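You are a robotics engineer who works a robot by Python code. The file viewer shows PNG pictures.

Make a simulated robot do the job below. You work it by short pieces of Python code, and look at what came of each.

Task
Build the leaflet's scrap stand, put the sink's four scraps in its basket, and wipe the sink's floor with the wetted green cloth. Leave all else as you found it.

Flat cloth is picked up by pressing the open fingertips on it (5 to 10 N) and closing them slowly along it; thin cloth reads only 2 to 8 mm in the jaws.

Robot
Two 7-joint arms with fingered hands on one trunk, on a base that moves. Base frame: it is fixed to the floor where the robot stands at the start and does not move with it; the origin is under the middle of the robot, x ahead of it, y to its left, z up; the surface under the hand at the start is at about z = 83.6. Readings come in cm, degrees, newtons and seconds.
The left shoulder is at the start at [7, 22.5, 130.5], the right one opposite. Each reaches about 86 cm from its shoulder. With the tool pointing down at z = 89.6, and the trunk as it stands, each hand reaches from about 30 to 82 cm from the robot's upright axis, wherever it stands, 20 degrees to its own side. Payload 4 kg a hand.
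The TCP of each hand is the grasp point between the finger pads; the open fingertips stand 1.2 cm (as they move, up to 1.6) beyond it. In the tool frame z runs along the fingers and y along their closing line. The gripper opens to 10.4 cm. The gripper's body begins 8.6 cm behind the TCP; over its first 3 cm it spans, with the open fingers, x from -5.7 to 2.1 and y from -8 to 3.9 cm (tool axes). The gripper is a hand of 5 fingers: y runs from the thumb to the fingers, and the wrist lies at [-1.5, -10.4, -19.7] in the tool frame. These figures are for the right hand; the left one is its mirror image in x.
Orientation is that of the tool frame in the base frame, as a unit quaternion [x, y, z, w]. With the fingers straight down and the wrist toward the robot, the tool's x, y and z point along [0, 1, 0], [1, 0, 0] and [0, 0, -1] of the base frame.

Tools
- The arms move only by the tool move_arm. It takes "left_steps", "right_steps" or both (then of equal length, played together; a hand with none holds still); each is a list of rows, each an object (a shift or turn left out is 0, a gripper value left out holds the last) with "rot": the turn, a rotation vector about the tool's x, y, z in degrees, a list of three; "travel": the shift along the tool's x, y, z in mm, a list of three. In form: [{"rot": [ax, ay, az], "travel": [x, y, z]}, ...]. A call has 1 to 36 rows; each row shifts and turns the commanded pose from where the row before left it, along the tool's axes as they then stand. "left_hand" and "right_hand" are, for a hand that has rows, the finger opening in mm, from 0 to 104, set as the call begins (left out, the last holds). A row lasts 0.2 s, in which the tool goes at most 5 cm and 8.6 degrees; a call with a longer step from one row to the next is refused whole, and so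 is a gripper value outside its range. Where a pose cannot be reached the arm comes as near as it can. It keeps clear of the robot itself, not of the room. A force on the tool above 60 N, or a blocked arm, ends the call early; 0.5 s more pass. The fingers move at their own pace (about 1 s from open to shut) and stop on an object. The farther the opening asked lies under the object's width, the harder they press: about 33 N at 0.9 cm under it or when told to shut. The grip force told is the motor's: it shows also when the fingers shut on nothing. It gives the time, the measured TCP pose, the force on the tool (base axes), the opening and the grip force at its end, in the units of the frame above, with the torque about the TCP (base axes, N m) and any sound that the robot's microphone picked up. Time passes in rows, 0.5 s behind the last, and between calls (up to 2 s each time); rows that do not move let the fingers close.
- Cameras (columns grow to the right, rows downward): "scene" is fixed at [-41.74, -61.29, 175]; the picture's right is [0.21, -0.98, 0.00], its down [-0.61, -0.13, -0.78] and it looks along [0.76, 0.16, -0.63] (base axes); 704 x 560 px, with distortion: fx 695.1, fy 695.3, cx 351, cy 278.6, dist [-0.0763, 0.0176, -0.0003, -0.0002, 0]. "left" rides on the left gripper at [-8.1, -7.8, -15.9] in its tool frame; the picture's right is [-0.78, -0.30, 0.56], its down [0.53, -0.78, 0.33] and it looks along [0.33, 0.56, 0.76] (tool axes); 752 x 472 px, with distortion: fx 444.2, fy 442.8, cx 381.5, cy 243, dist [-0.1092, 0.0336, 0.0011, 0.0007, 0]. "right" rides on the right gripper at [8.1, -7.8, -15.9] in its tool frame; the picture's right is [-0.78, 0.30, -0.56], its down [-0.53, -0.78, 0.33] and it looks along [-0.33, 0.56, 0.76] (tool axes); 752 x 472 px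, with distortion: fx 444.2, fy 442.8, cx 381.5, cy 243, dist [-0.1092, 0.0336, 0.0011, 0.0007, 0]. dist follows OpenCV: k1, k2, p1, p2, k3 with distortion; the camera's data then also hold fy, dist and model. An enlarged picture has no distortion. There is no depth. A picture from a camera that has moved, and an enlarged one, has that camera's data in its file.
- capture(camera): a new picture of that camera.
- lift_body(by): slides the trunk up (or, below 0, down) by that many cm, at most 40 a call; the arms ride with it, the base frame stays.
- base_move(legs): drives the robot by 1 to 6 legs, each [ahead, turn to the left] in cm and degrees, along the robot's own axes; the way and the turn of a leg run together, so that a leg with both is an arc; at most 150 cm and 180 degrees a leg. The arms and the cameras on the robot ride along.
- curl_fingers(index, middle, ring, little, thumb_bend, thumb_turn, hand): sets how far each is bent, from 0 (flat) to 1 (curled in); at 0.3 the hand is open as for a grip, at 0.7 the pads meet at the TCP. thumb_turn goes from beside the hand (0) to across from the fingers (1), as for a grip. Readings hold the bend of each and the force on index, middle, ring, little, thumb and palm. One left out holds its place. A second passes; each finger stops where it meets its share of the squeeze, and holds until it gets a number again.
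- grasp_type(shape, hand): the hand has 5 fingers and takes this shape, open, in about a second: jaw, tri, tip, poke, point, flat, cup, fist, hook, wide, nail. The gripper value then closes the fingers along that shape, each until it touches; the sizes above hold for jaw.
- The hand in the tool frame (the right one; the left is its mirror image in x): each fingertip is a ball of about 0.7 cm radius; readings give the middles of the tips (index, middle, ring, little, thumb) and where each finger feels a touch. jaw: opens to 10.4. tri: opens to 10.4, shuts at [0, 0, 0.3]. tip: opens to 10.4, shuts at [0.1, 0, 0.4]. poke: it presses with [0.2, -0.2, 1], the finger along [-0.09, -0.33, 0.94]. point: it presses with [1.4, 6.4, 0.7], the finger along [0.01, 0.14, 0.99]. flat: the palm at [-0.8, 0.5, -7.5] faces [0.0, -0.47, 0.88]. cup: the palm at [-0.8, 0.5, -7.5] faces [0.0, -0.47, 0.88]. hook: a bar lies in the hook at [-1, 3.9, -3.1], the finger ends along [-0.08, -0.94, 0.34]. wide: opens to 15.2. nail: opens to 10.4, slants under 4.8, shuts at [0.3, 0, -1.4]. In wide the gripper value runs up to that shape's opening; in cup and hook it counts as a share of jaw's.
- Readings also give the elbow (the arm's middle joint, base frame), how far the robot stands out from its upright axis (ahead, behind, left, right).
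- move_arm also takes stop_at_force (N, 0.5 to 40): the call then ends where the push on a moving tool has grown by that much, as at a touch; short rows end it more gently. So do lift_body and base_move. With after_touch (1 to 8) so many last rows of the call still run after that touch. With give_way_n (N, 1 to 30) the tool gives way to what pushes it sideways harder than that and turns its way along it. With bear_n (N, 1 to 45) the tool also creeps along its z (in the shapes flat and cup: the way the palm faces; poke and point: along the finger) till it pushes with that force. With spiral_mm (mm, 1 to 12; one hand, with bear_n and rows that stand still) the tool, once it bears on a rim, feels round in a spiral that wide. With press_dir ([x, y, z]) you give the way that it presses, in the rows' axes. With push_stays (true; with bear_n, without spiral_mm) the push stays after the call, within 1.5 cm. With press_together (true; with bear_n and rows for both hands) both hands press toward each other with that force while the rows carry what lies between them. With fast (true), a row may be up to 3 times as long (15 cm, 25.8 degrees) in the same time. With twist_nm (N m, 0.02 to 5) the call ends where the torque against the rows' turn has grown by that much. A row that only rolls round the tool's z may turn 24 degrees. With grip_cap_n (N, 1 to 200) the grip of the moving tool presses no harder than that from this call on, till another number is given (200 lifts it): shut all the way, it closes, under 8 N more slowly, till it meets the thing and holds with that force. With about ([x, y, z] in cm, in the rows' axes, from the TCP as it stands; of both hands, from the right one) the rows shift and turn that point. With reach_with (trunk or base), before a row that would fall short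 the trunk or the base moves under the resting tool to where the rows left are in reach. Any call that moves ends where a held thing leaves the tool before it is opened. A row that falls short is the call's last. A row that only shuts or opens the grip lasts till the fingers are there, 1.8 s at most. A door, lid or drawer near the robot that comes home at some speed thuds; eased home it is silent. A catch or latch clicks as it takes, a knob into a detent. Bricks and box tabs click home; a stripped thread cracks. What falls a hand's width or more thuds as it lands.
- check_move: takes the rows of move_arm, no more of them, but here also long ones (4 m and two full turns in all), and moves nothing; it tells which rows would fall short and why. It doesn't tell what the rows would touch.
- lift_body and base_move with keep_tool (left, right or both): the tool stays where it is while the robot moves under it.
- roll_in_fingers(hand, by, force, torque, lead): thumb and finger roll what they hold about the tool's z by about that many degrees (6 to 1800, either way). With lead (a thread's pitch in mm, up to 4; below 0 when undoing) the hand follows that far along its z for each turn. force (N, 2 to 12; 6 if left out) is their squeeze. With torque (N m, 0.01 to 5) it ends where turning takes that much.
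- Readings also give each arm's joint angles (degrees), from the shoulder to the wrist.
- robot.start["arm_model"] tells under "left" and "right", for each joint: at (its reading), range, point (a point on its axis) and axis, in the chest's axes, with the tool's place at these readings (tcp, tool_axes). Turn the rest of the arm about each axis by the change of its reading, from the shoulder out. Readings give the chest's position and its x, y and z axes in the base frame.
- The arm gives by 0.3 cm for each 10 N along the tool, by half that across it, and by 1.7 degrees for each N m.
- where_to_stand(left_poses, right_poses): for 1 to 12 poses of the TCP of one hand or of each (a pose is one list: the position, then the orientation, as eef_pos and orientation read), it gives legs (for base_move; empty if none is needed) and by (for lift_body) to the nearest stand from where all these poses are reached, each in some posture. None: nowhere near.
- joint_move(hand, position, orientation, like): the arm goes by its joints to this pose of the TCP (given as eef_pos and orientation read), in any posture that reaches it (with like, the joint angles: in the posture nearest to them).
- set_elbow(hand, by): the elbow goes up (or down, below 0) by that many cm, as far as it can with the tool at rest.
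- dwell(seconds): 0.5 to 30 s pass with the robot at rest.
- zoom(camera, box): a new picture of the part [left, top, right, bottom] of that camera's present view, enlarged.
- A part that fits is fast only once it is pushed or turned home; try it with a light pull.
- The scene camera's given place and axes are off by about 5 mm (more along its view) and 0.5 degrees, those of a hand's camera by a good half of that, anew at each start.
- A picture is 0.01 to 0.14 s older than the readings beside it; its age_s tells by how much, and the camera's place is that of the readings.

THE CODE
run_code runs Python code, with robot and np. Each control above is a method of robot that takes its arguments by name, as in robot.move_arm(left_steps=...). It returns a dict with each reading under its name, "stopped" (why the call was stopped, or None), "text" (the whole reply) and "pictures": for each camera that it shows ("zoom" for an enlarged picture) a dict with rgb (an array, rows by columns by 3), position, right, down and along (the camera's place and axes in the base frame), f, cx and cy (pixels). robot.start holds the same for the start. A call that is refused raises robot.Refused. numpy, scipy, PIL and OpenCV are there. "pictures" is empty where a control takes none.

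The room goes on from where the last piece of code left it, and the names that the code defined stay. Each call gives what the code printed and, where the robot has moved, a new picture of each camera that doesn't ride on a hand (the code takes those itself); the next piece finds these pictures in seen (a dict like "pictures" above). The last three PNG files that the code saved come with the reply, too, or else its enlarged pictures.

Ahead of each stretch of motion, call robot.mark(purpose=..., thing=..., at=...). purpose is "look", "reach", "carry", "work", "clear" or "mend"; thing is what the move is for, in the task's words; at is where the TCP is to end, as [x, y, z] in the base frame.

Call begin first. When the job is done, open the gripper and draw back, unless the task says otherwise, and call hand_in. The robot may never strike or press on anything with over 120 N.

Request:
begin()

```text
The code runs in /workdir/runs/start0.
time_s: 0.0
left_eef_pos: [60.77, -1.05, 105.17]
left_orientation: [0.707, 0.707, 0.0, 0.0]
left_ft_force: [0.5, -0.8, 0.4]
left_ft_torque: [-0.02, 0.0, 0.0]
left_width: 10.36
left_gripper_force: 0.0
left_shape: jaw
left_bend: [0.3, 0.3, 0.3, 0.3, 0.3, 0.97]
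left_finger forces: [0.0, 0.1, 0.0, 0.0, 0.0, 0.0]
left_fingertips: [[-0.57, 5.85, 0.19], [1.1, 5.91, 0.33], [2.8, 6.03, -0.05], [4.35, 5.67, -1.93], [0.0, -5.9, 0.26]]
left_joint angles: [57.4, 7.7, -55.4, 87.8, 21.1, -93.4, 54.2]
left_elbow: [35.41, 25.24, 113.49]
right_eef_pos: [34.89, -50.31, 104.81]
right_orientation: [0.706, 0.708, 0.0, 0.0]
right_ft_force: [0.1, 0.4, -0.2]
right_ft_torque: [0.03, 0.01, 0.0]
right_width: 10.37
right_gripper_force: 0.1
right_shape: jaw
right_bend: [0.3, 0.3, 0.3, 0.3, 0.3, 0.97]
right_finger forces: [0.1, 0.1, 0.0, 0.1, 0.0, 0.1]
right_fingertips: [[0.65, 5.79, 0.29], [-1.08, 5.93, 0.39], [-2.78, 5.91, -0.02], [-4.28, 5.66, -1.9], [0.07, -5.88, 0.23]]
right_joint angles: [2.5, 129.9, -54.4, 122.3, 92.8, 5.3, 19.1]
right_elbow: [7.29, -49.04, 150.38]
trunk travel left (down, up): [-80.0, 14.0]
robot x, y, heading: [-0.06, -0.15, 0.0]
stands out: [68.4, 27.0, 32.5, 57.0]
chest position: [0.03, 0.04, 130.45]
chest axes: [[1.0, 0.0, -0.0002], [0.0, 1.0, 0.0002], [0.0002, -0.0002, 1.0]]
at 0 s; pictures: scene
```

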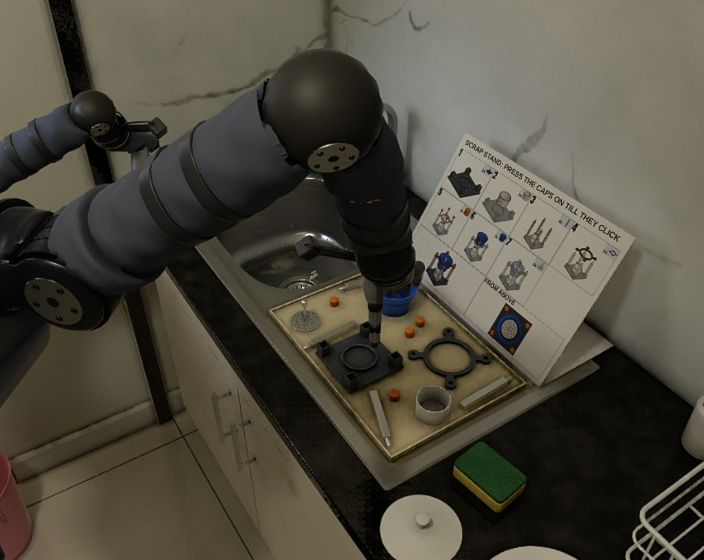

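```python
from PIL import Image
import cv2, json
def save(p,name):
    Image.fromarray(p['rgb']).save(name)
r=robot.zoom(camera='scene',box=[410,125,640,390]); save(r['pictures']['zoom'],'leaf.png')
print(r['text'])
l=robot.capture(camera='left'); save(l['pictures']['left'],'l.png')
rr=robot.capture(camera='right'); save(rr['pictures']['right'],'r.png')
print({k:v for k,v in rr['pictures']['right'].items() if k!='rgb'})
print(robot.start.keys())
print(robot.start['arm_model'])
```

```text
2.09 times; it has an f, cx and cy of its own
{'position': array([ 26.84, -42.15, 120.85]), 'right': array([ 0.2955, -0.777 ,  0.5559]), 'down': array([-0.777 , -0.534 , -0.3334]), 'along': array([ 0.5559, -0.3334, -0.7614]), 'f': 444.2, 'cx': 381.5, 'cy': 243.0, 'fy': 442.8, 'dist': array([-0.1092,  0.0336,  0.0011,  0.0007,  0.    ]), 'model': 'radial', 'age_s': 0.017}
dict_keys(['stopped', 'text', 'time_s', 'left_eef_pos', 'left_orientation', 'left_ft_force', 'left_ft_torque', 'left_width', 'left_gripper_force', 'left_shape', 'left_bend', 'left_finger forces', 'left_fingertips', 'left_joint angles', 'left_elbow', 'right_eef_pos', 'right_orientation', 'right_ft_force', 'right_ft_torque', 'right_width', 'right_gripper_force', 'right_shape', 'right_bend', 'right_finger forces', 'right_fingertips', 'right_joint angles', 'right_elbow', 'trunk travel left (down, up)', 'robot x, y, heading', 'stands out', 'chest position', 'chest axes', 'pictures', 'arm_model'])
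{'left': {'at': [57.44, 7.71, -55.36, 87.81, 21.07, -93.42, 54.2], 'range': [[-66.0, 170.0], [-23.0, 147.0], [-147.0, 147.0], [2.0, 144.0], [-164.0, 164.0], [-115.0, 115.0], [-172.0, 172.0]], 'point': [[6.98, 15.52, 0.0], [6.98, 22.52, 0.0], [15.25, 23.85, -5.28], [35.34, 25.32, -16.75], [41.25, 17.62, -13.89], [50.33, 0.55, -5.48], [53.64, 0.55, -9.87]], 'axis': [[0.0, -1.0, 0.0002], [0.538, 0.0002, 0.8429], [-0.8353, -0.1341, 0.5332], [-0.3784, -0.5634, -0.7345], [-0.4305, 0.8095, -0.3991], [-0.6477, -0.5851, -0.488], [-0.6018, 0.0001, 0.7986]], 'slides': [False, False, False, False, False, False, False], 'tcp': [60.77, -0.95, -25.2], 'tool_axes': [[-0.0001, 1.0, -0.0002], [1.0, 0.0001, 0.0], [0.0, -0.0002, -1.0]]}, 'right': {'at': [2.54, 129.85, -54.45, 122.25, 92.82, 5.29, 19.13], 'range': [[-66.0, 170.0], [-23.0, 147.0], [-147.0, 147.0], [2.0, 144.0], [-164.0, 164.0], [-115.0, 115.0], [-172.0, 172.0]], 'point': [[6.98, -15.48, 0.01], [6.98, -22.48, 0.01], [6.7, -30.07, 6.35], [7.26, -48.85, 19.95], [13.11, -51.01, 11.98], [24.29, -51.68, -5.88], [27.6, -51.68, -10.27]], 'axis': [[0.0, -1.0, 0.0002], [-0.999, 0.0, -0.0445], [-0.0285, -0.7676, 0.6403], [0.7929, 0.3727, 0.4821], [0.53, -0.0314, -0.8474], [0.2613, -0.9446, 0.1984], [0.6021, -0.0011, -0.7984]], 'slides': [False, False, False, False, False, False, False], 'tcp': [34.74, -50.2, -25.6], 'tool_axes': [[0.0003, 1.0, -0.0011], [1.0, -0.0003, 0.0004], [0.0004, -0.0011, -1.0]]}}
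at 0 s; pictures: leaf.png, l.png, r.png
```

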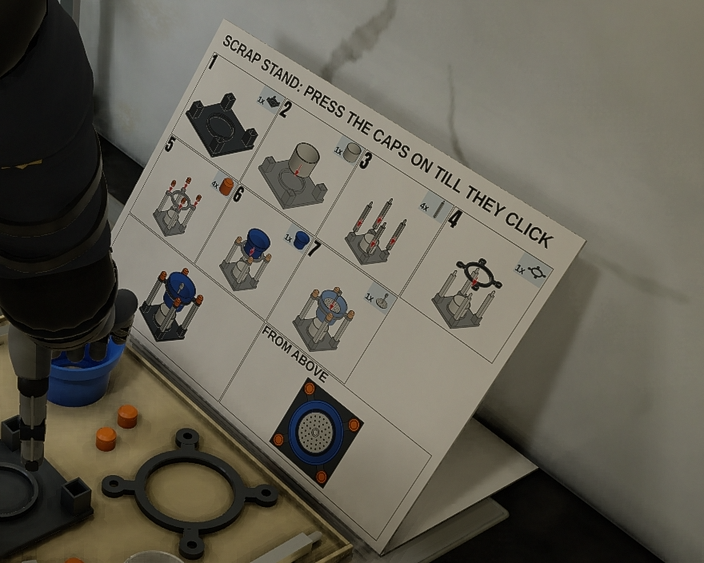

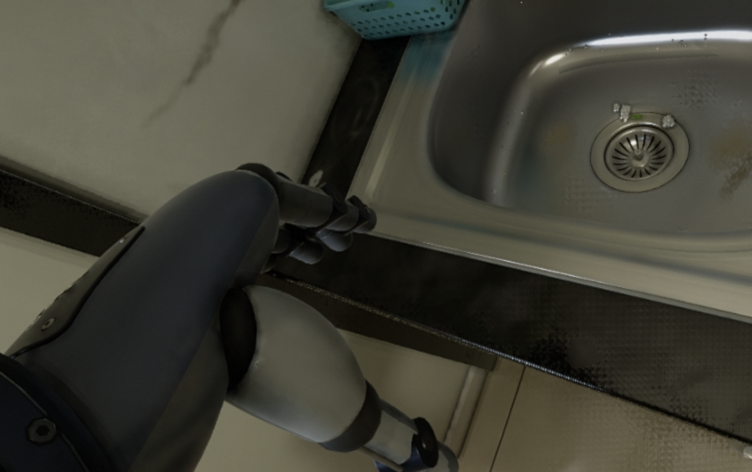

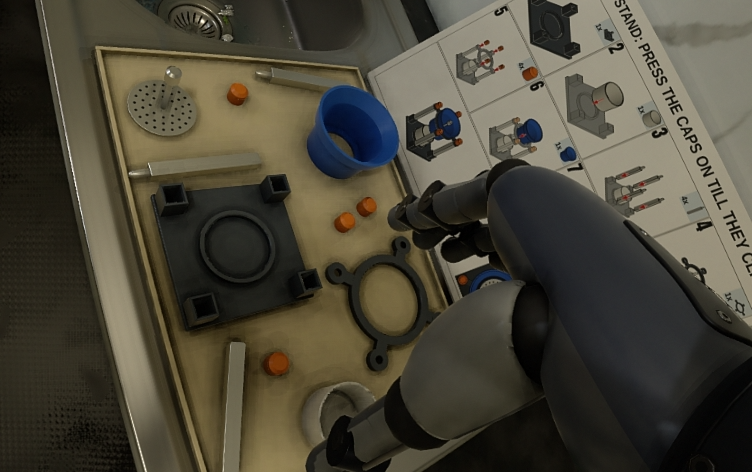

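```python
r=robot.zoom(camera='scene',box=[435,145,555,245]); save(r['pictures']['zoom'],'z1.png')
r=robot.zoom(camera='scene',box=[505,200,625,300]); save(r['pictures']['zoom'],'z2.png')
r=robot.zoom(camera='scene',box=[415,215,565,360]); save(r['pictures']['zoom'],'z3.png')
```

```text
at 0 s; pictures: z1.png, z2.png, z3.png
```

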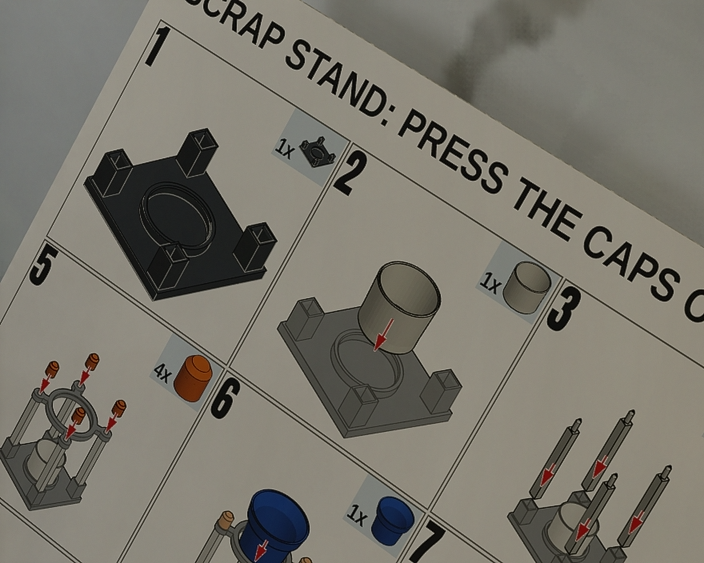

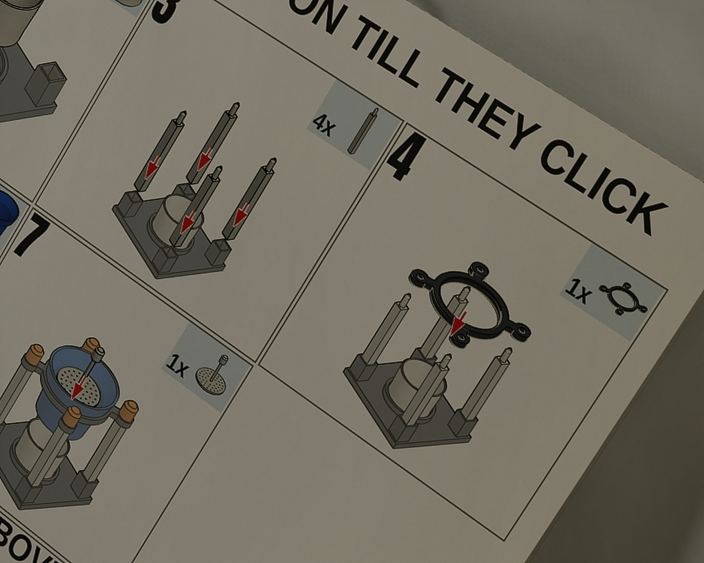

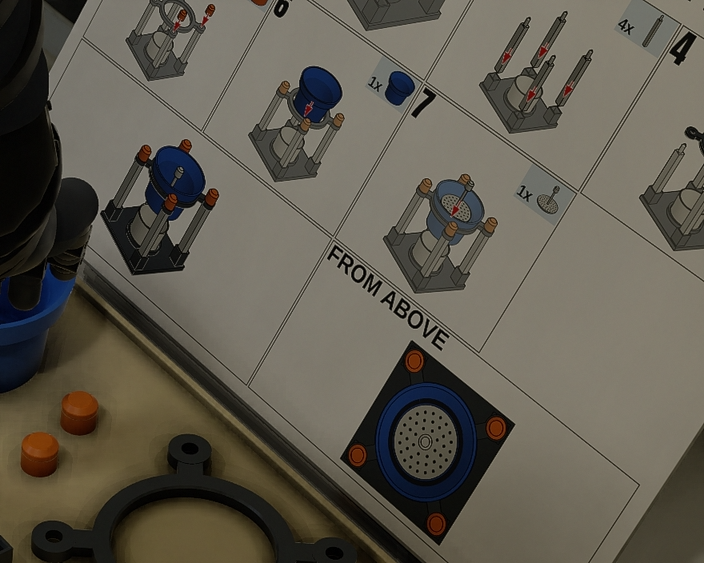

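```python
r=robot.zoom(camera='right',box=[390,10,610,180]); save(r['pictures']['zoom'],'z1.png')
r=robot.zoom(camera='right',box=[100,30,420,230]); save(r['pictures']['zoom'],'z2.png')
r=robot.zoom(camera='right',box=[130,160,470,472]); save(r['pictures']['zoom'],'z3.png')
```

```text
at 0 s; pictures: z1.png, z2.png, z3.png
```

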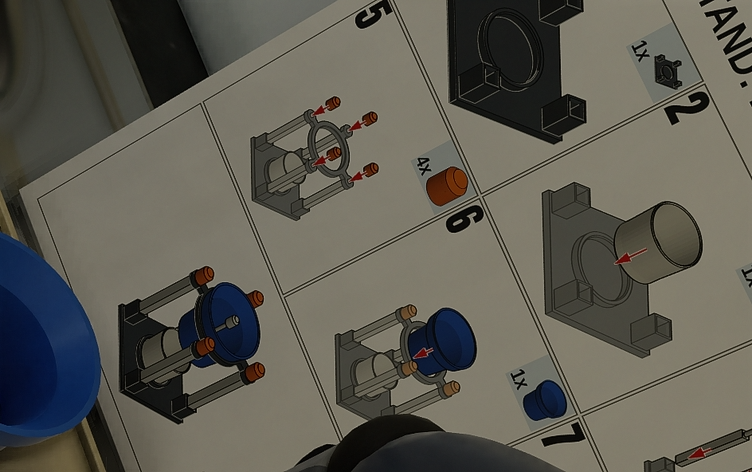

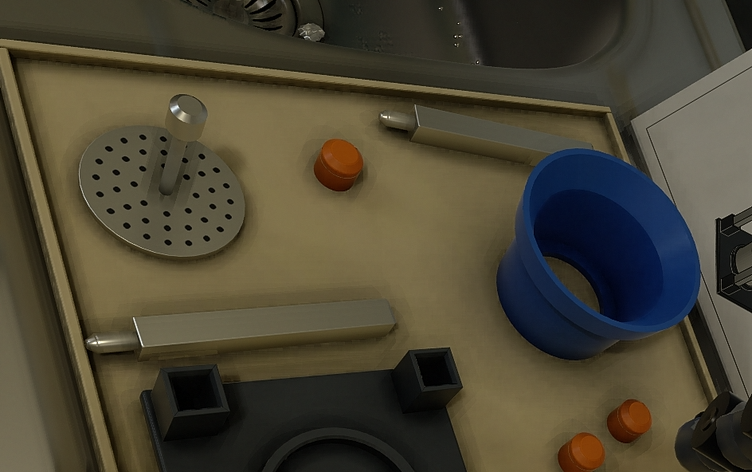

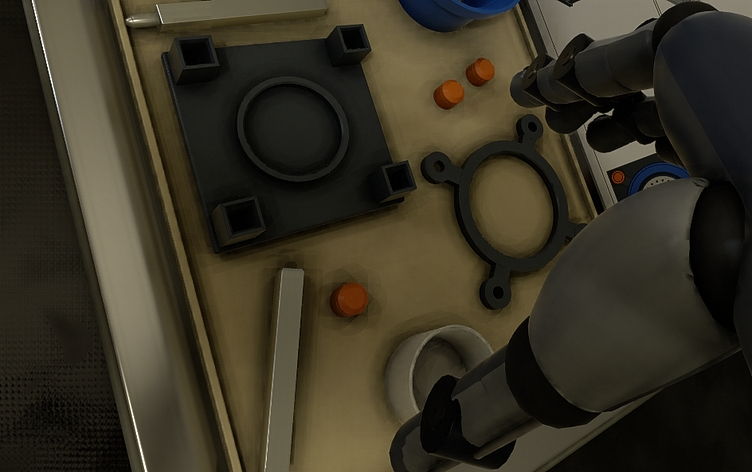

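```python
r=robot.zoom(camera='scene',box=[260,265,540,470]); save(r['pictures']['zoom'],'z1.png')
r=robot.zoom(camera='left',box=[540,50,752,230]); save(r['pictures']['zoom'],'z2.png')
r=robot.zoom(camera='scene',box=[180,140,420,330]); save(r['pictures']['zoom'],'z3.png')
```

```text
at 0 s; pictures: z1.png, z2.png, z3.png
```

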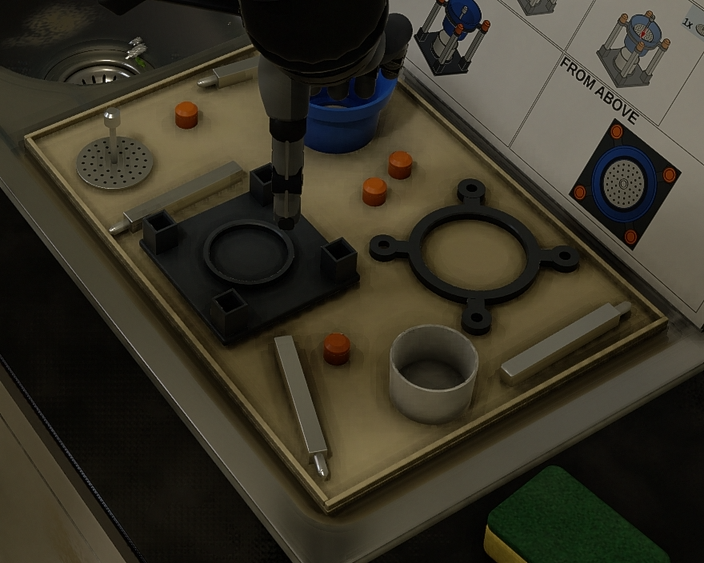

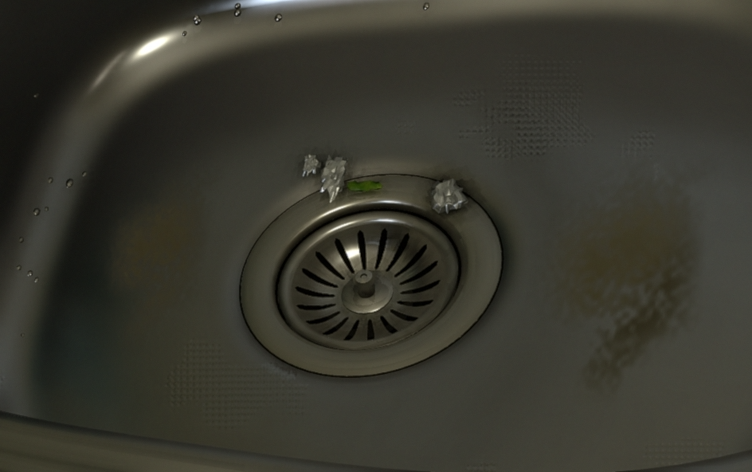

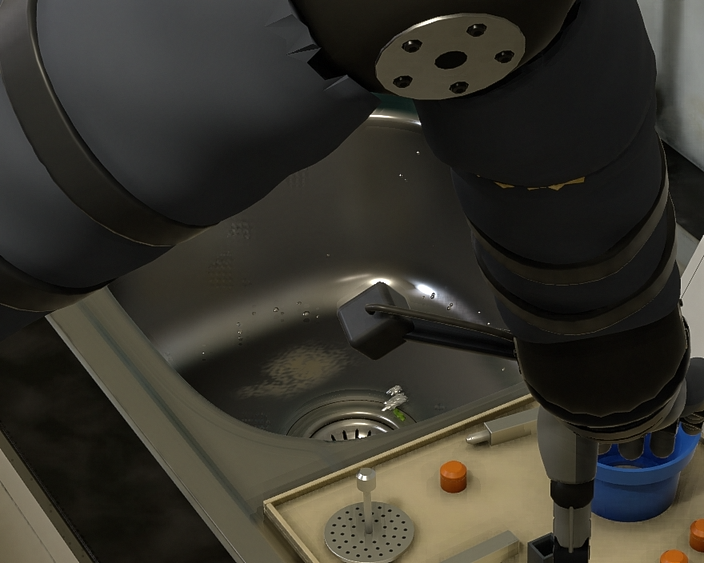

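```python
from scipy.spatial.transform import Rotation as Rot
np.set_printoptions(precision=2,suppress=True,linewidth=160)
def ray(p,u,v):
    f=p['f']; fy=p.get('fy',f)
    if p.get('dist') is not None and np.any(p['dist']):
        K=np.array([[f,0,p['cx']],[0,fy,p['cy']],[0,0,1]])
        xy=cv2.undistortPointsIter(np.array([[[u,v]]],float),K,np.array(p['dist'],float),None,None,(cv2.TERM_CRITERIA_COUNT|cv2.TERM_CRITERIA_EPS,50,1e-9))[0,0]
    else: xy=np.array([(u-p['cx'])/f,(v-p['cy'])/fy])
    d=np.array(p['along'])+xy[0]*np.array(p['right'])+xy[1]*np.array(p['down'])
    return np.array(p['position'],float),d/np.linalg.norm(d)
def onz(p,u,v,z):
    o,d=ray(p,u,v); return o+d*(z-o[2])/d[2]
def proj(p,X):
    X=np.atleast_2d(np.array(X,float))-np.array(p['position'])
    c=np.stack([X@np.array(p['right']),X@np.array(p['down']),X@np.array(p['along'])],1)
    x=c[:,0]/c[:,2]; y=c[:,1]/c[:,2]
    if p.get('dist') is not None:
        k1,k2,p1,p2,k3=p['dist']; r2=x*x+y*y; s=1+k1*r2+k2*r2**2+k3*r2**3
        x,y=x*s+2*p1*x*y+p2*(r2+2*x*x), y*s+p1*(r2+2*y*y)+2*p2*x*y
    return np.stack([p['f']*x+p['cx'],p.get('fy',p['f'])*y+p['cy']],1)
def tri(*obs):
    A=np.zeros((3,3)); b=np.zeros(3); rs=[]
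    for p,u,v in obs:
        o,d=ray(p,u,v); M=np.eye(3)-np.outer(d,d); A+=M; b+=M@o; rs.append((o,M))
    X=np.linalg.solve(A,b)
    return X,[round(float(np.linalg.norm(M@(X-o))),2) for o,M in rs]
def Z(cam,box):
    return robot.zoom(camera=cam,box=box)['pictures']['zoom']
S0=robot.capture(camera='scene')['pictures']['scene']
R0=robot.capture(camera='right')['pictures']['right']
L0=robot.capture(camera='left')['pictures']['left']
zs=Z('scene',[260,265,540,470]); zr=Z('right',[100,30,420,230]); zr2=Z('right',[130,160,470,472])
print({k:v for k,v in zs.items() if k!='rgb'})
print({k:v for k,v in S0.items() if k!='rgb'})
print('tray corner',tri((zs,26,137),(zr,1,46)))
print('cap1 top',tri((zs,186,108),(zr,339,157)))
print('knob',tri((zs,111,111),(zr,187,107)))
print('cap2 top',tri((zs,400,159),(zr2,481,69)))
print('cap3 top',tri((zs,375,186),(zr2,449,92)))
print('cap4 top',tri((zs,336,342),(zr2,351,298)))
print('sockA',tri((zs,159,221),(zr2,196,51)))
print('sockB',tri((zs,338,249),(zr2,397,177)))
print('sockC',tri((zs,229,301),(zr2,243,215)))
print('ringhole',tri((zs,383,244),(zr2,438,166)))
print('ringhole',tri((zs,471,188),(zr2,531,126)))
print('ringhole',tri((zs,476,316),(zr2,497,292)))
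print('post tip',tri((zs,109,232),(zr,85,344)))
print('post tip',tri((zs,196,84),(zr,379,119)))
zl=Z('left',[540,50,752,230]); zs3=Z('scene',[180,140,420,330])
print('scrap green',tri((zl,363,186),(zs3,399,415)))
```

```text
{'position': array([-41.74, -61.29, 175.  ]), 'right': array([ 0.21, -0.98,  0.  ]), 'down': array([-0.61, -0.13, -0.78]), 'along': array([ 0.76,  0.16, -0.63]), 'f': 1729.8, 'cx': 227.9, 'cy': 57.7, 'age_s': 0.019}
{'position': array([-41.74, -61.29, 175.  ]), 'right': array([ 0.21, -0.98,  0.  ]), 'down': array([-0.61, -0.13, -0.78]), 'along': array([ 0.76,  0.16, -0.63]), 'f': 695.1, 'cx': 351.0, 'cy': 278.6, 'fy': 695.3, 'dist': array([-0.08,  0.02, -0.  , -0.  ,  0.  ]), 'model': 'radial', 'age_s': 0.019}
tray corner (array([ 50.46, -26.95,  88.94]), [0.73, 0.73])
cap1 top (array([ 50.2 , -38.66,  94.52]), [0.13, 0.13])
knob (array([ 46.15, -34.79,  96.93]), [0.37, 0.37])
cap2 top (array([ 53.88, -53.8 ,  88.6 ]), [0.58, 0.58])
cap3 top (array([ 50.58, -52.38,  88.71]), [0.53, 0.53])
cap4 top (array([ 35.96, -52.08,  88.27]), [0.16, 0.16])
sockA (array([ 41.66, -38.97,  91.54]), [0.17, 0.17])
sockB (array([ 42.36, -51.03,  90.36]), [0.27, 0.27])
sockC (array([ 36.38, -44.88,  90.33]), [0.03, 0.03])
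ringhole (array([ 45.67, -53.78,  88.09]), [0.33, 0.33])
ringhole (array([ 53.04, -59.29,  87.57]), [0.5, 0.5])
ringhole (array([ 40.78, -60.87,  87.4 ]), [0.36, 0.36])
post tip (array([ 42.25, -35.3 ,  89.1 ]), [0.32, 0.32])
post tip (array([ 51.95, -38.98,  95.33]), [0.18, 0.18])
scrap green (array([ 86.2 , -25.02,  67.68]), [0.52, 0.52])
at 0 s; pictures: 019_zoom.png, 020_zoom.png, 021_zoom.png
```

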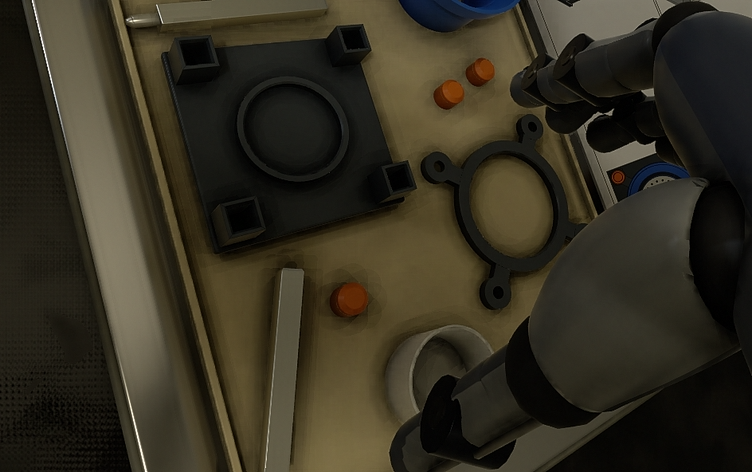

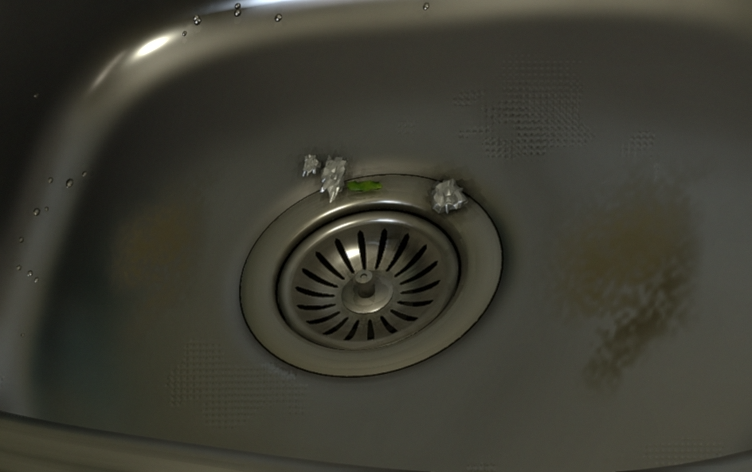

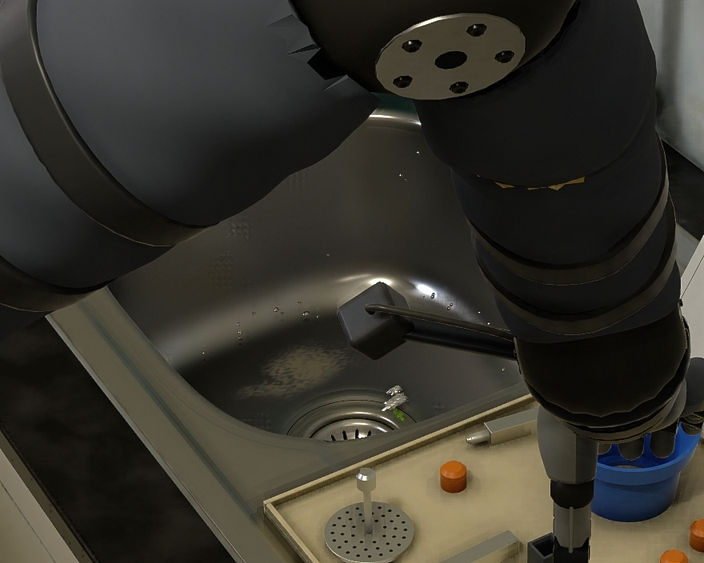

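```python
np.set_printoptions(precision=4,suppress=True,linewidth=160)
print({k:v for k,v in S0.items() if k!='rgb'})
print({k:v for k,v in L0.items() if k!='rgb'})
np.set_printoptions(precision=2,suppress=True,linewidth=160)
def topdown(p,z,xr,yr,s=8,grid=5):
    xs=np.arange(xr[1],xr[0],-1/s); ys=np.arange(yr[1],yr[0],-1/s)
    X,Y=np.meshgrid(xs,ys,indexing='ij')
    P=np.stack([X.ravel(),Y.ravel(),np.full(X.size,z)],1)
    uv=proj(p,P).astype(np.float32)
    c=(P-np.array(p['position']))
    dep=c@np.array(p['along']); rr_=np.hypot(c@np.array(p['right']),c@np.array(p['down']))/np.maximum(dep,1e-6)
    uv[(dep<=0)|(rr_>1.3)]=-1
    im=cv2.remap(p['rgb'],uv[:,0].reshape(X.shape),uv[:,1].reshape(X.shape),cv2.INTER_CUBIC)
    im=np.clip(255*(im/255.)**0.7,0,255).astype(np.uint8).copy()
    if grid:
        for x in np.arange(np.ceil(xr[0]/grid)*grid,xr[1],grid):
            r_=int((xr[1]-x)*s); cv2.line(im,(0,r_),(12,r_),(255,255,0),1); cv2.putText(im,'%g'%x,(14,r_+4),0,0.4,(255,255,0),1)
            for y in np.arange(np.ceil(yr[0]/grid)*grid,yr[1],grid):
                cv2.circle(im,(int((yr[1]-y)*s),r_),1,(255,255,0),-1)
        for y in np.arange(np.ceil(yr[0]/grid)*grid,yr[1],grid):
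            c_=int((yr[1]-y)*s); cv2.line(im,(c_,0),(c_,12),(255,255,0),1); cv2.putText(im,'%g'%y,(c_-10,24),0,0.4,(255,255,0),1)
    return im
Image.fromarray(topdown(S0,84,(0,130),(-110,30),s=6,grid=10)).save('t1.png')
Image.fromarray(topdown(R0,84,(20,90),(-80,-10),s=11,grid=5)).save('t2.png')
Image.fromarray(topdown(L0,84,(30,130),(-60,40),s=8,grid=10)).save('t3.png')
```

```text
{'position': array([-41.74, -61.29, 175.  ]), 'right': array([ 0.2068, -0.9784,  0.    ]), 'down': array([-0.6116, -0.1293, -0.7805]), 'along': array([ 0.7637,  0.1614, -0.6251]), 'f': 695.1, 'cx': 351.0, 'cy': 278.6, 'fy': 695.3, 'dist': array([-0.0763,  0.0176, -0.0003, -0.0002,  0.    ]), 'model': 'radial', 'age_s': 0.019}
{'position': array([ 52.95,  -9.02, 120.95]), 'right': array([-0.2943, -0.7778, -0.5553]), 'down': array([-0.7774,  0.5328, -0.3343]), 'along': array([ 0.5559,  0.3333, -0.7615]), 'f': 444.2, 'cx': 381.5, 'cy': 243.0, 'fy': 442.8, 'dist': array([-0.1092,  0.0336,  0.0011,  0.0007,  0.    ]), 'model': 'radial', 'age_s': 0.02}
at 0 s; pictures: t1.png, t2.png, t3.png
```

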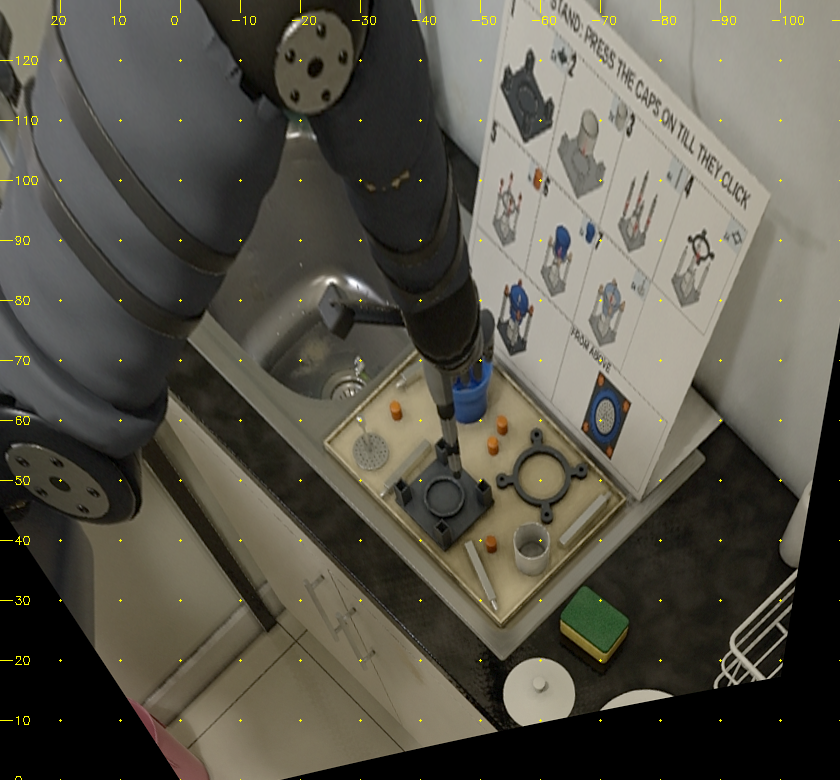

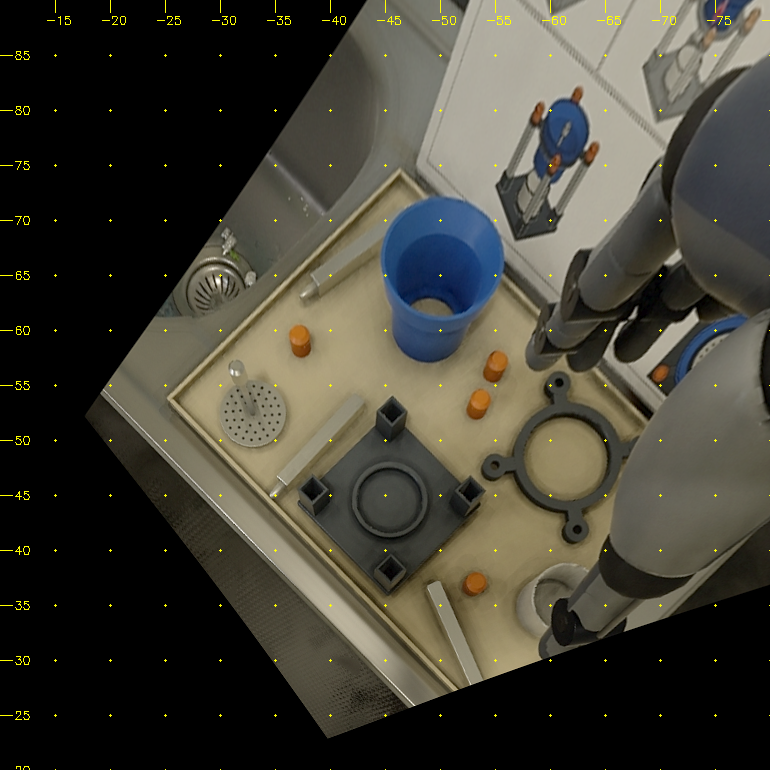

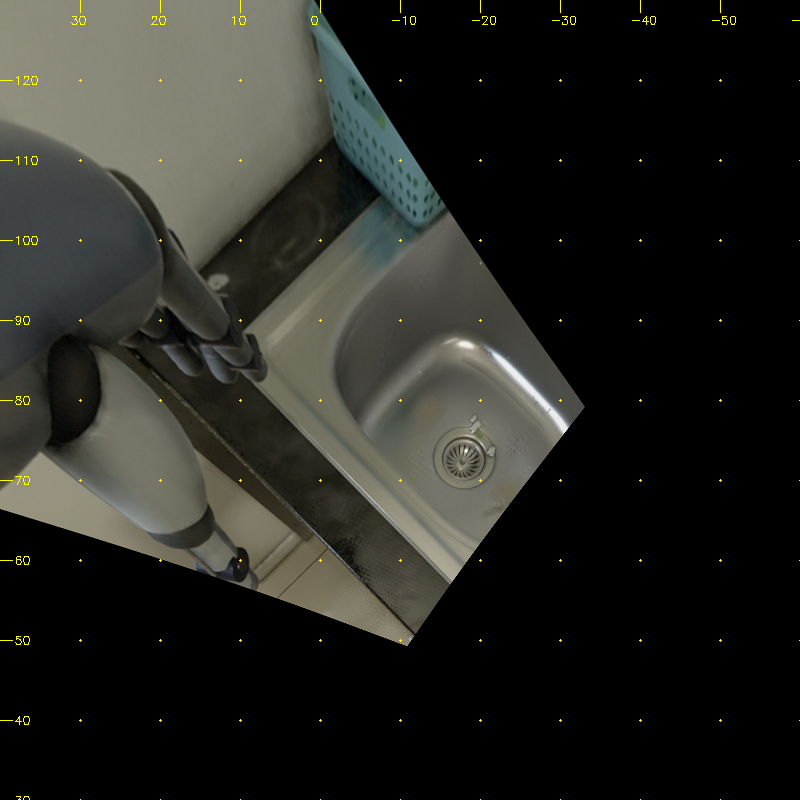

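```python
import time
AM=robot.start['arm_model']
# counter frame C: u = into the counter, v = to the left along it
CW=Rot.from_euler('z',-45,degrees=True).as_matrix()   # columns u,v,z in base frame
def toC(X): return np.asarray(X,float)@CW
def toW(X): return np.asarray(X,float)@CW.T
def camC(p):
    q=dict(p)
    for k in ('position','right','down','along'): q[k]=toC(p[k])
    return q
def rodr(a,t):
    K=np.array([[0,-a[2],a[1]],[a[2],0,-a[0]],[-a[1],a[0],0]]); return np.eye(3)+np.sin(t)*K+(1-np.cos(t))*K@K
ARM={}
for h in ('left','right'):
    m=AM[h]; ax=np.array(m['axis']); ax/=np.linalg.norm(ax,axis=1)[:,None]
    ARM[h]=dict(at=np.array(m['at']),rng=np.array(m['range']),pt=np.array(m['point']),ax=ax,tcp=np.array(m['tcp']),R=Rot.from_matrix(np.array(m['tool_axes']).T).as_matrix())
def fk(h,q,full=False):
    A=ARM[h]; R=np.eye(3); t=np.zeros(3); pts=[];axs=[]
    for i in range(7):
        pts.append(R@A['pt'][i]+t); axs.append(R@A['ax'][i])
        Ri=rodr(A['ax'][i],np.radians(q[i]-A['at'][i])); ti=A['pt'][i]-Ri@A['pt'][i]
        t=R@ti+t; R=R@Ri
    p=R@A['tcp']+t; Rt=R@A['R']
    return (p,Rt,np.array(pts),np.array(axs)) if full else (p,Rt)
def ik(h,p,R,q0,iters=80,cent=0.0):
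    A=ARM[h]; q=np.array(q0,float); lo,hi=A['rng'][:,0]+3,A['rng'][:,1]-3; mid=(lo+hi)/2; half=(hi-lo)/2
    for it in range(iters):
        pp,RR,pts,axs=fk(h,q,True)
        e=np.r_[p-pp,20*Rot.from_matrix(R@RR.T).as_rotvec()]
        if np.linalg.norm(e)<0.02 and (cent==0 or it>25): break
        J=np.vstack([np.cross(axs,pp-pts).T,20*axs.T])
        free=np.ones(7)
        for k in range(3):
            Jf=J*free; Jp=Jf.T@np.linalg.inv(Jf@Jf.T+1.0*np.eye(6)); dq=Jp@e
            if cent and it<iters-15: dq=dq+free*((np.eye(7)-Jp@Jf)@(-cent*((q-mid)/half)**3))
            bad=((q<=lo+1e-6)&(dq<0))|((q>=hi-1e-6)&(dq>0))
            if not (bad&(free>0)).any(): break
            free[bad]=0
        dq=np.degrees(dq); m=np.abs(dq).max()
        if m>15: dq*=15/m
        q=np.clip(q+dq,lo,hi)
    pp,RR=fk(h,q); err=np.linalg.norm(np.r_[p-pp,20*Rot.from_matrix(R@RR.T).as_rotvec()])
    return q,err
for h in ('left','right'):
    p,R,pts,axs=fk(h,np.zeros(7),True); print(h,p,'\n',R,'\n',pts,'\n',axs)
r=robot.zoom(camera='left',box=[300,0,500,100]); save(r['pictures']['zoom'],'z1.png')
Image.fromarray(topdown(camC(S0),84,(20,120),(-70,90),s=6,grid=10)).save('t1.png')
Image.fromarray(topdown(camC(R0),85,(45,95),(-30,30),s=14,grid=5)).save('t2.png')
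```

```text
left [  3.46  21.02 -86.03] 
 [[-0.   0.8 -0.6]
 [ 1.  -0.  -0. ]
 [-0.  -0.6 -0.8]] 
 [[  6.98  15.52   0.  ]
 [  6.98  22.52  -0.  ]
 [  6.98  22.52  -9.9 ]
 [  8.99  22.52 -33.  ]
 [  6.99  22.52 -42.92]
 [  6.98  22.51 -64.  ]
 [  6.98  22.52 -69.5 ]] 
 [[ 0. -1.  0.]
 [ 1.  0.  0.]
 [-0.  0.  1.]
 [-0. -1.  0.]
 [-0.  0.  1.]
 [-0. -1.  0.]
 [-0.  0.  1.]]
right [  3.49 -21.   -86.03] 
 [[ 0.   0.8 -0.6]
 [ 1.  -0.  -0. ]
 [-0.  -0.6 -0.8]] 
 [[  6.98 -15.48   0.01]
 [  6.98 -22.48   0.01]
 [  6.98 -22.49  -9.88]
 [  8.99 -22.49 -32.99]
 [  7.   -22.49 -42.91]
 [  7.01 -22.5  -63.99]
 [  7.01 -22.5  -69.49]] 
 [[ 0. -1.  0.]
 [-1.  0. -0.]
 [ 0. -0. -1.]
 [-0. -1.  0.]
 [ 0. -0. -1.]
 [-0. -1.  0.]
 [ 0. -0. -1.]]
at 0 s; pictures: z1.png, t1.png, t2.png
```

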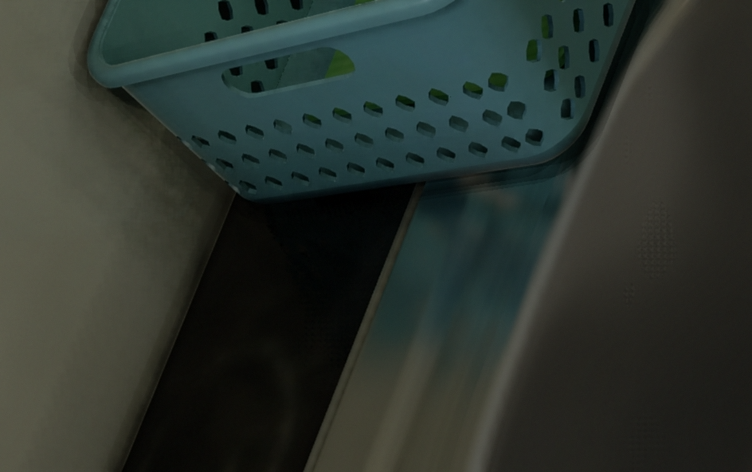

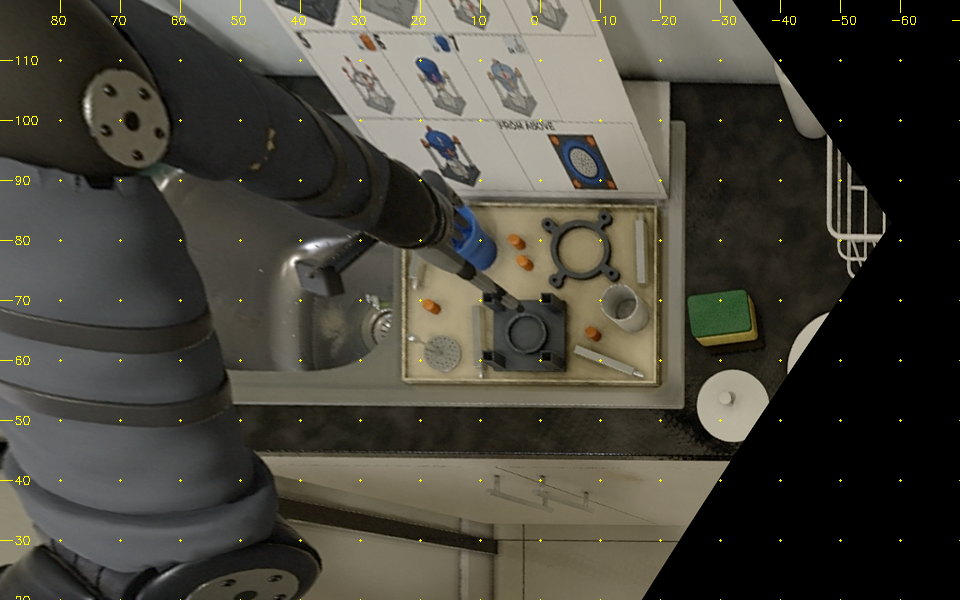

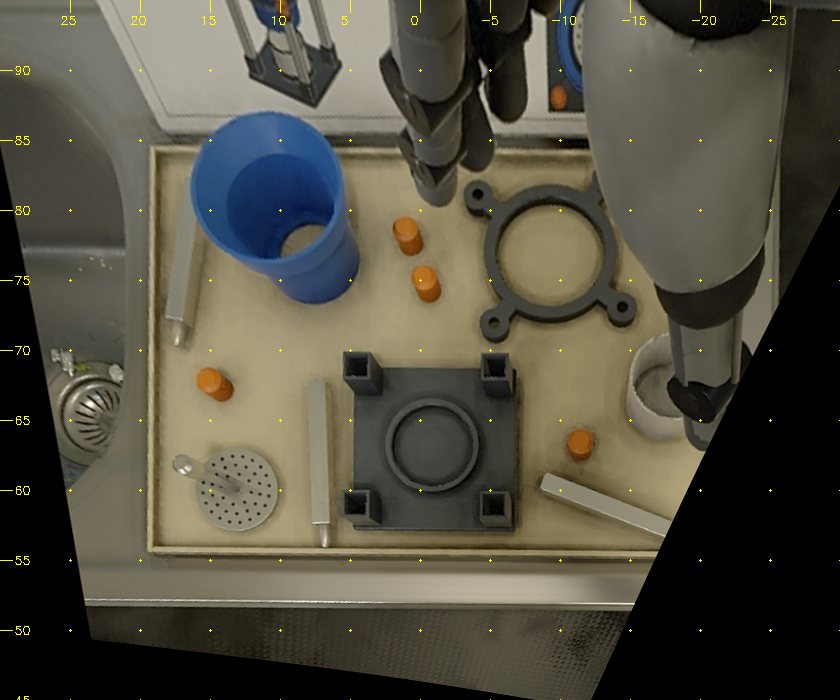

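```python
def hires(cam,box=None,k=4):
    W,H=(704,560) if cam=='scene' else (752,472)
    if box is None: box=[0,0,W,H]
    tw,th=W/k,H/k
    nx=max(1,int(np.ceil((box[2]-box[0]-tw)/(tw*0.9)))+1); ny=max(1,int(np.ceil((box[3]-box[1]-th)/(th*0.9)))+1)
    tiles=[]
    for j in range(ny):
        for i in range(nx):
            x0=box[0]+(box[2]-box[0]-tw)*(i/(nx-1) if nx>1 else .5); y0=box[1]+(box[3]-box[1]-th)*(j/(ny-1) if ny>1 else .5)
            x0=min(max(x0,0),W-tw); y0=min(max(y0,0),H-th)
            tiles.append(Z(cam,[int(x0),int(y0),int(x0+tw),int(y0+th)]))
    f=(695.1 if cam=='scene' else 444.2)*k
    ex=np.array([[(0-t['cx'])/t['f'],(0-t['cy'])/t['f'],(t['rgb'].shape[1]-1-t['cx'])/t['f'],(t['rgb'].shape[0]-1-t['cy'])/t['f']] for t in tiles])
    x0,y0,x1,y1=ex[:,0].min(),ex[:,1].min(),ex[:,2].max(),ex[:,3].max()
    w,h=int((x1-x0)*f),int((y1-y0)*f); cx,cy=-x0*f,-y0*f
    acc=np.zeros((h,w,3),np.float32); wt=np.zeros((h,w),np.float32)
    for t in tiles:
        s=f/t['f']; M=np.array([[s,0,cx-s*t['cx']],[0,s,cy-s*t['cy']]])
        hh,ww=t['rgb'].shape[:2]
        m=np.minimum.outer(np.minimum(np.arange(hh),np.arange(hh)[::-1]),np.minimum(np.arange(ww),np.arange(ww)[::-1])).astype(np.float32).clip(0,25)
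        mm=cv2.warpAffine(m,M,(w,h)); acc+=cv2.warpAffine(t['rgb'].astype(np.float32),M,(w,h),flags=cv2.INTER_CUBIC,borderMode=cv2.BORDER_REPLICATE)*mm[...,None]; wt+=mm
    t=tiles[0]
    out=dict(rgb=np.clip(acc/np.maximum(wt,1e-6)[...,None],0,255).astype(np.uint8),f=f,cx=cx,cy=cy,cam=cam)
    for kk in ('position','right','down','along'): out[kk]=toC(t[kk])
    return out
def bright(im,g=0.65): return np.clip(255*(im/255.)**g,0,255).astype(np.uint8)
def crop(p,c,half,size=700,g=0.65):
    """c: pixel or 3D point (counter frame); half: half-width in px (pixel) or cm (3D)"""
    if len(c)==3:
        d=(np.array(c)-p['position'])@p['along']; half=half*p['f']/d; c=proj(p,c)[0]
    s=size/(2*half); M=np.array([[s,0,size/2-s*c[0]],[0,s,size/2-s*c[1]]])
    src=p['rgb'] if s>0.7 else cv2.GaussianBlur(p['rgb'],(0,0),0.4/s)
    q=dict(p); q['rgb']=cv2.warpAffine(src,M,(size,size),flags=cv2.INTER_CUBIC); q['f']=p['f']*s
    if 'fy' in p: q['fy']=p['fy']*s
    q['cx']=p['cx']*s+M[0,2]; q['cy']=p['cy']*s+M[1,2]
    return q
def show(p,name,g=0.65,lines=None,pts=None,maxw=1400):
    im=bright(p['rgb'],g).copy()
    for L in (lines or []):
        col=(255,0,255)
        if isinstance(L,tuple): L,col=L
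        uv=proj(p,L); cv2.polylines(im,[np.round(uv*16).astype(np.int32)],False,col,1,cv2.LINE_AA,4)
    if pts is not None:
        for uv in proj(p,pts): cv2.drawMarker(im,(int(round(uv[0])),int(round(uv[1]))),(0,255,0),cv2.MARKER_CROSS,9,1)
    if im.shape[1]>maxw: im=cv2.resize(im,(maxw,int(im.shape[0]*maxw/im.shape[1])),interpolation=cv2.INTER_AREA)
    if name: Image.fromarray(im).save(name)
    return im
t0=time.time()
HR0=hires('right',[80,20,480,472],4); print(time.time()-t0,HR0['rgb'].shape)
HL0=hires('left',[300,0,752,300],4); HS0=hires('scene',[255,240,545,470],5); print(time.time()-t0)
show(HR0,'a.png'); show(crop(HR0,[63,-1,87],8,1000),'b.png'); show(HS0,'c.png')
```

```text
37.7674241065979 (1946, 1723, 3)
82.79273247718811
at 0 s; pictures: a.png, b.png, c.png
```

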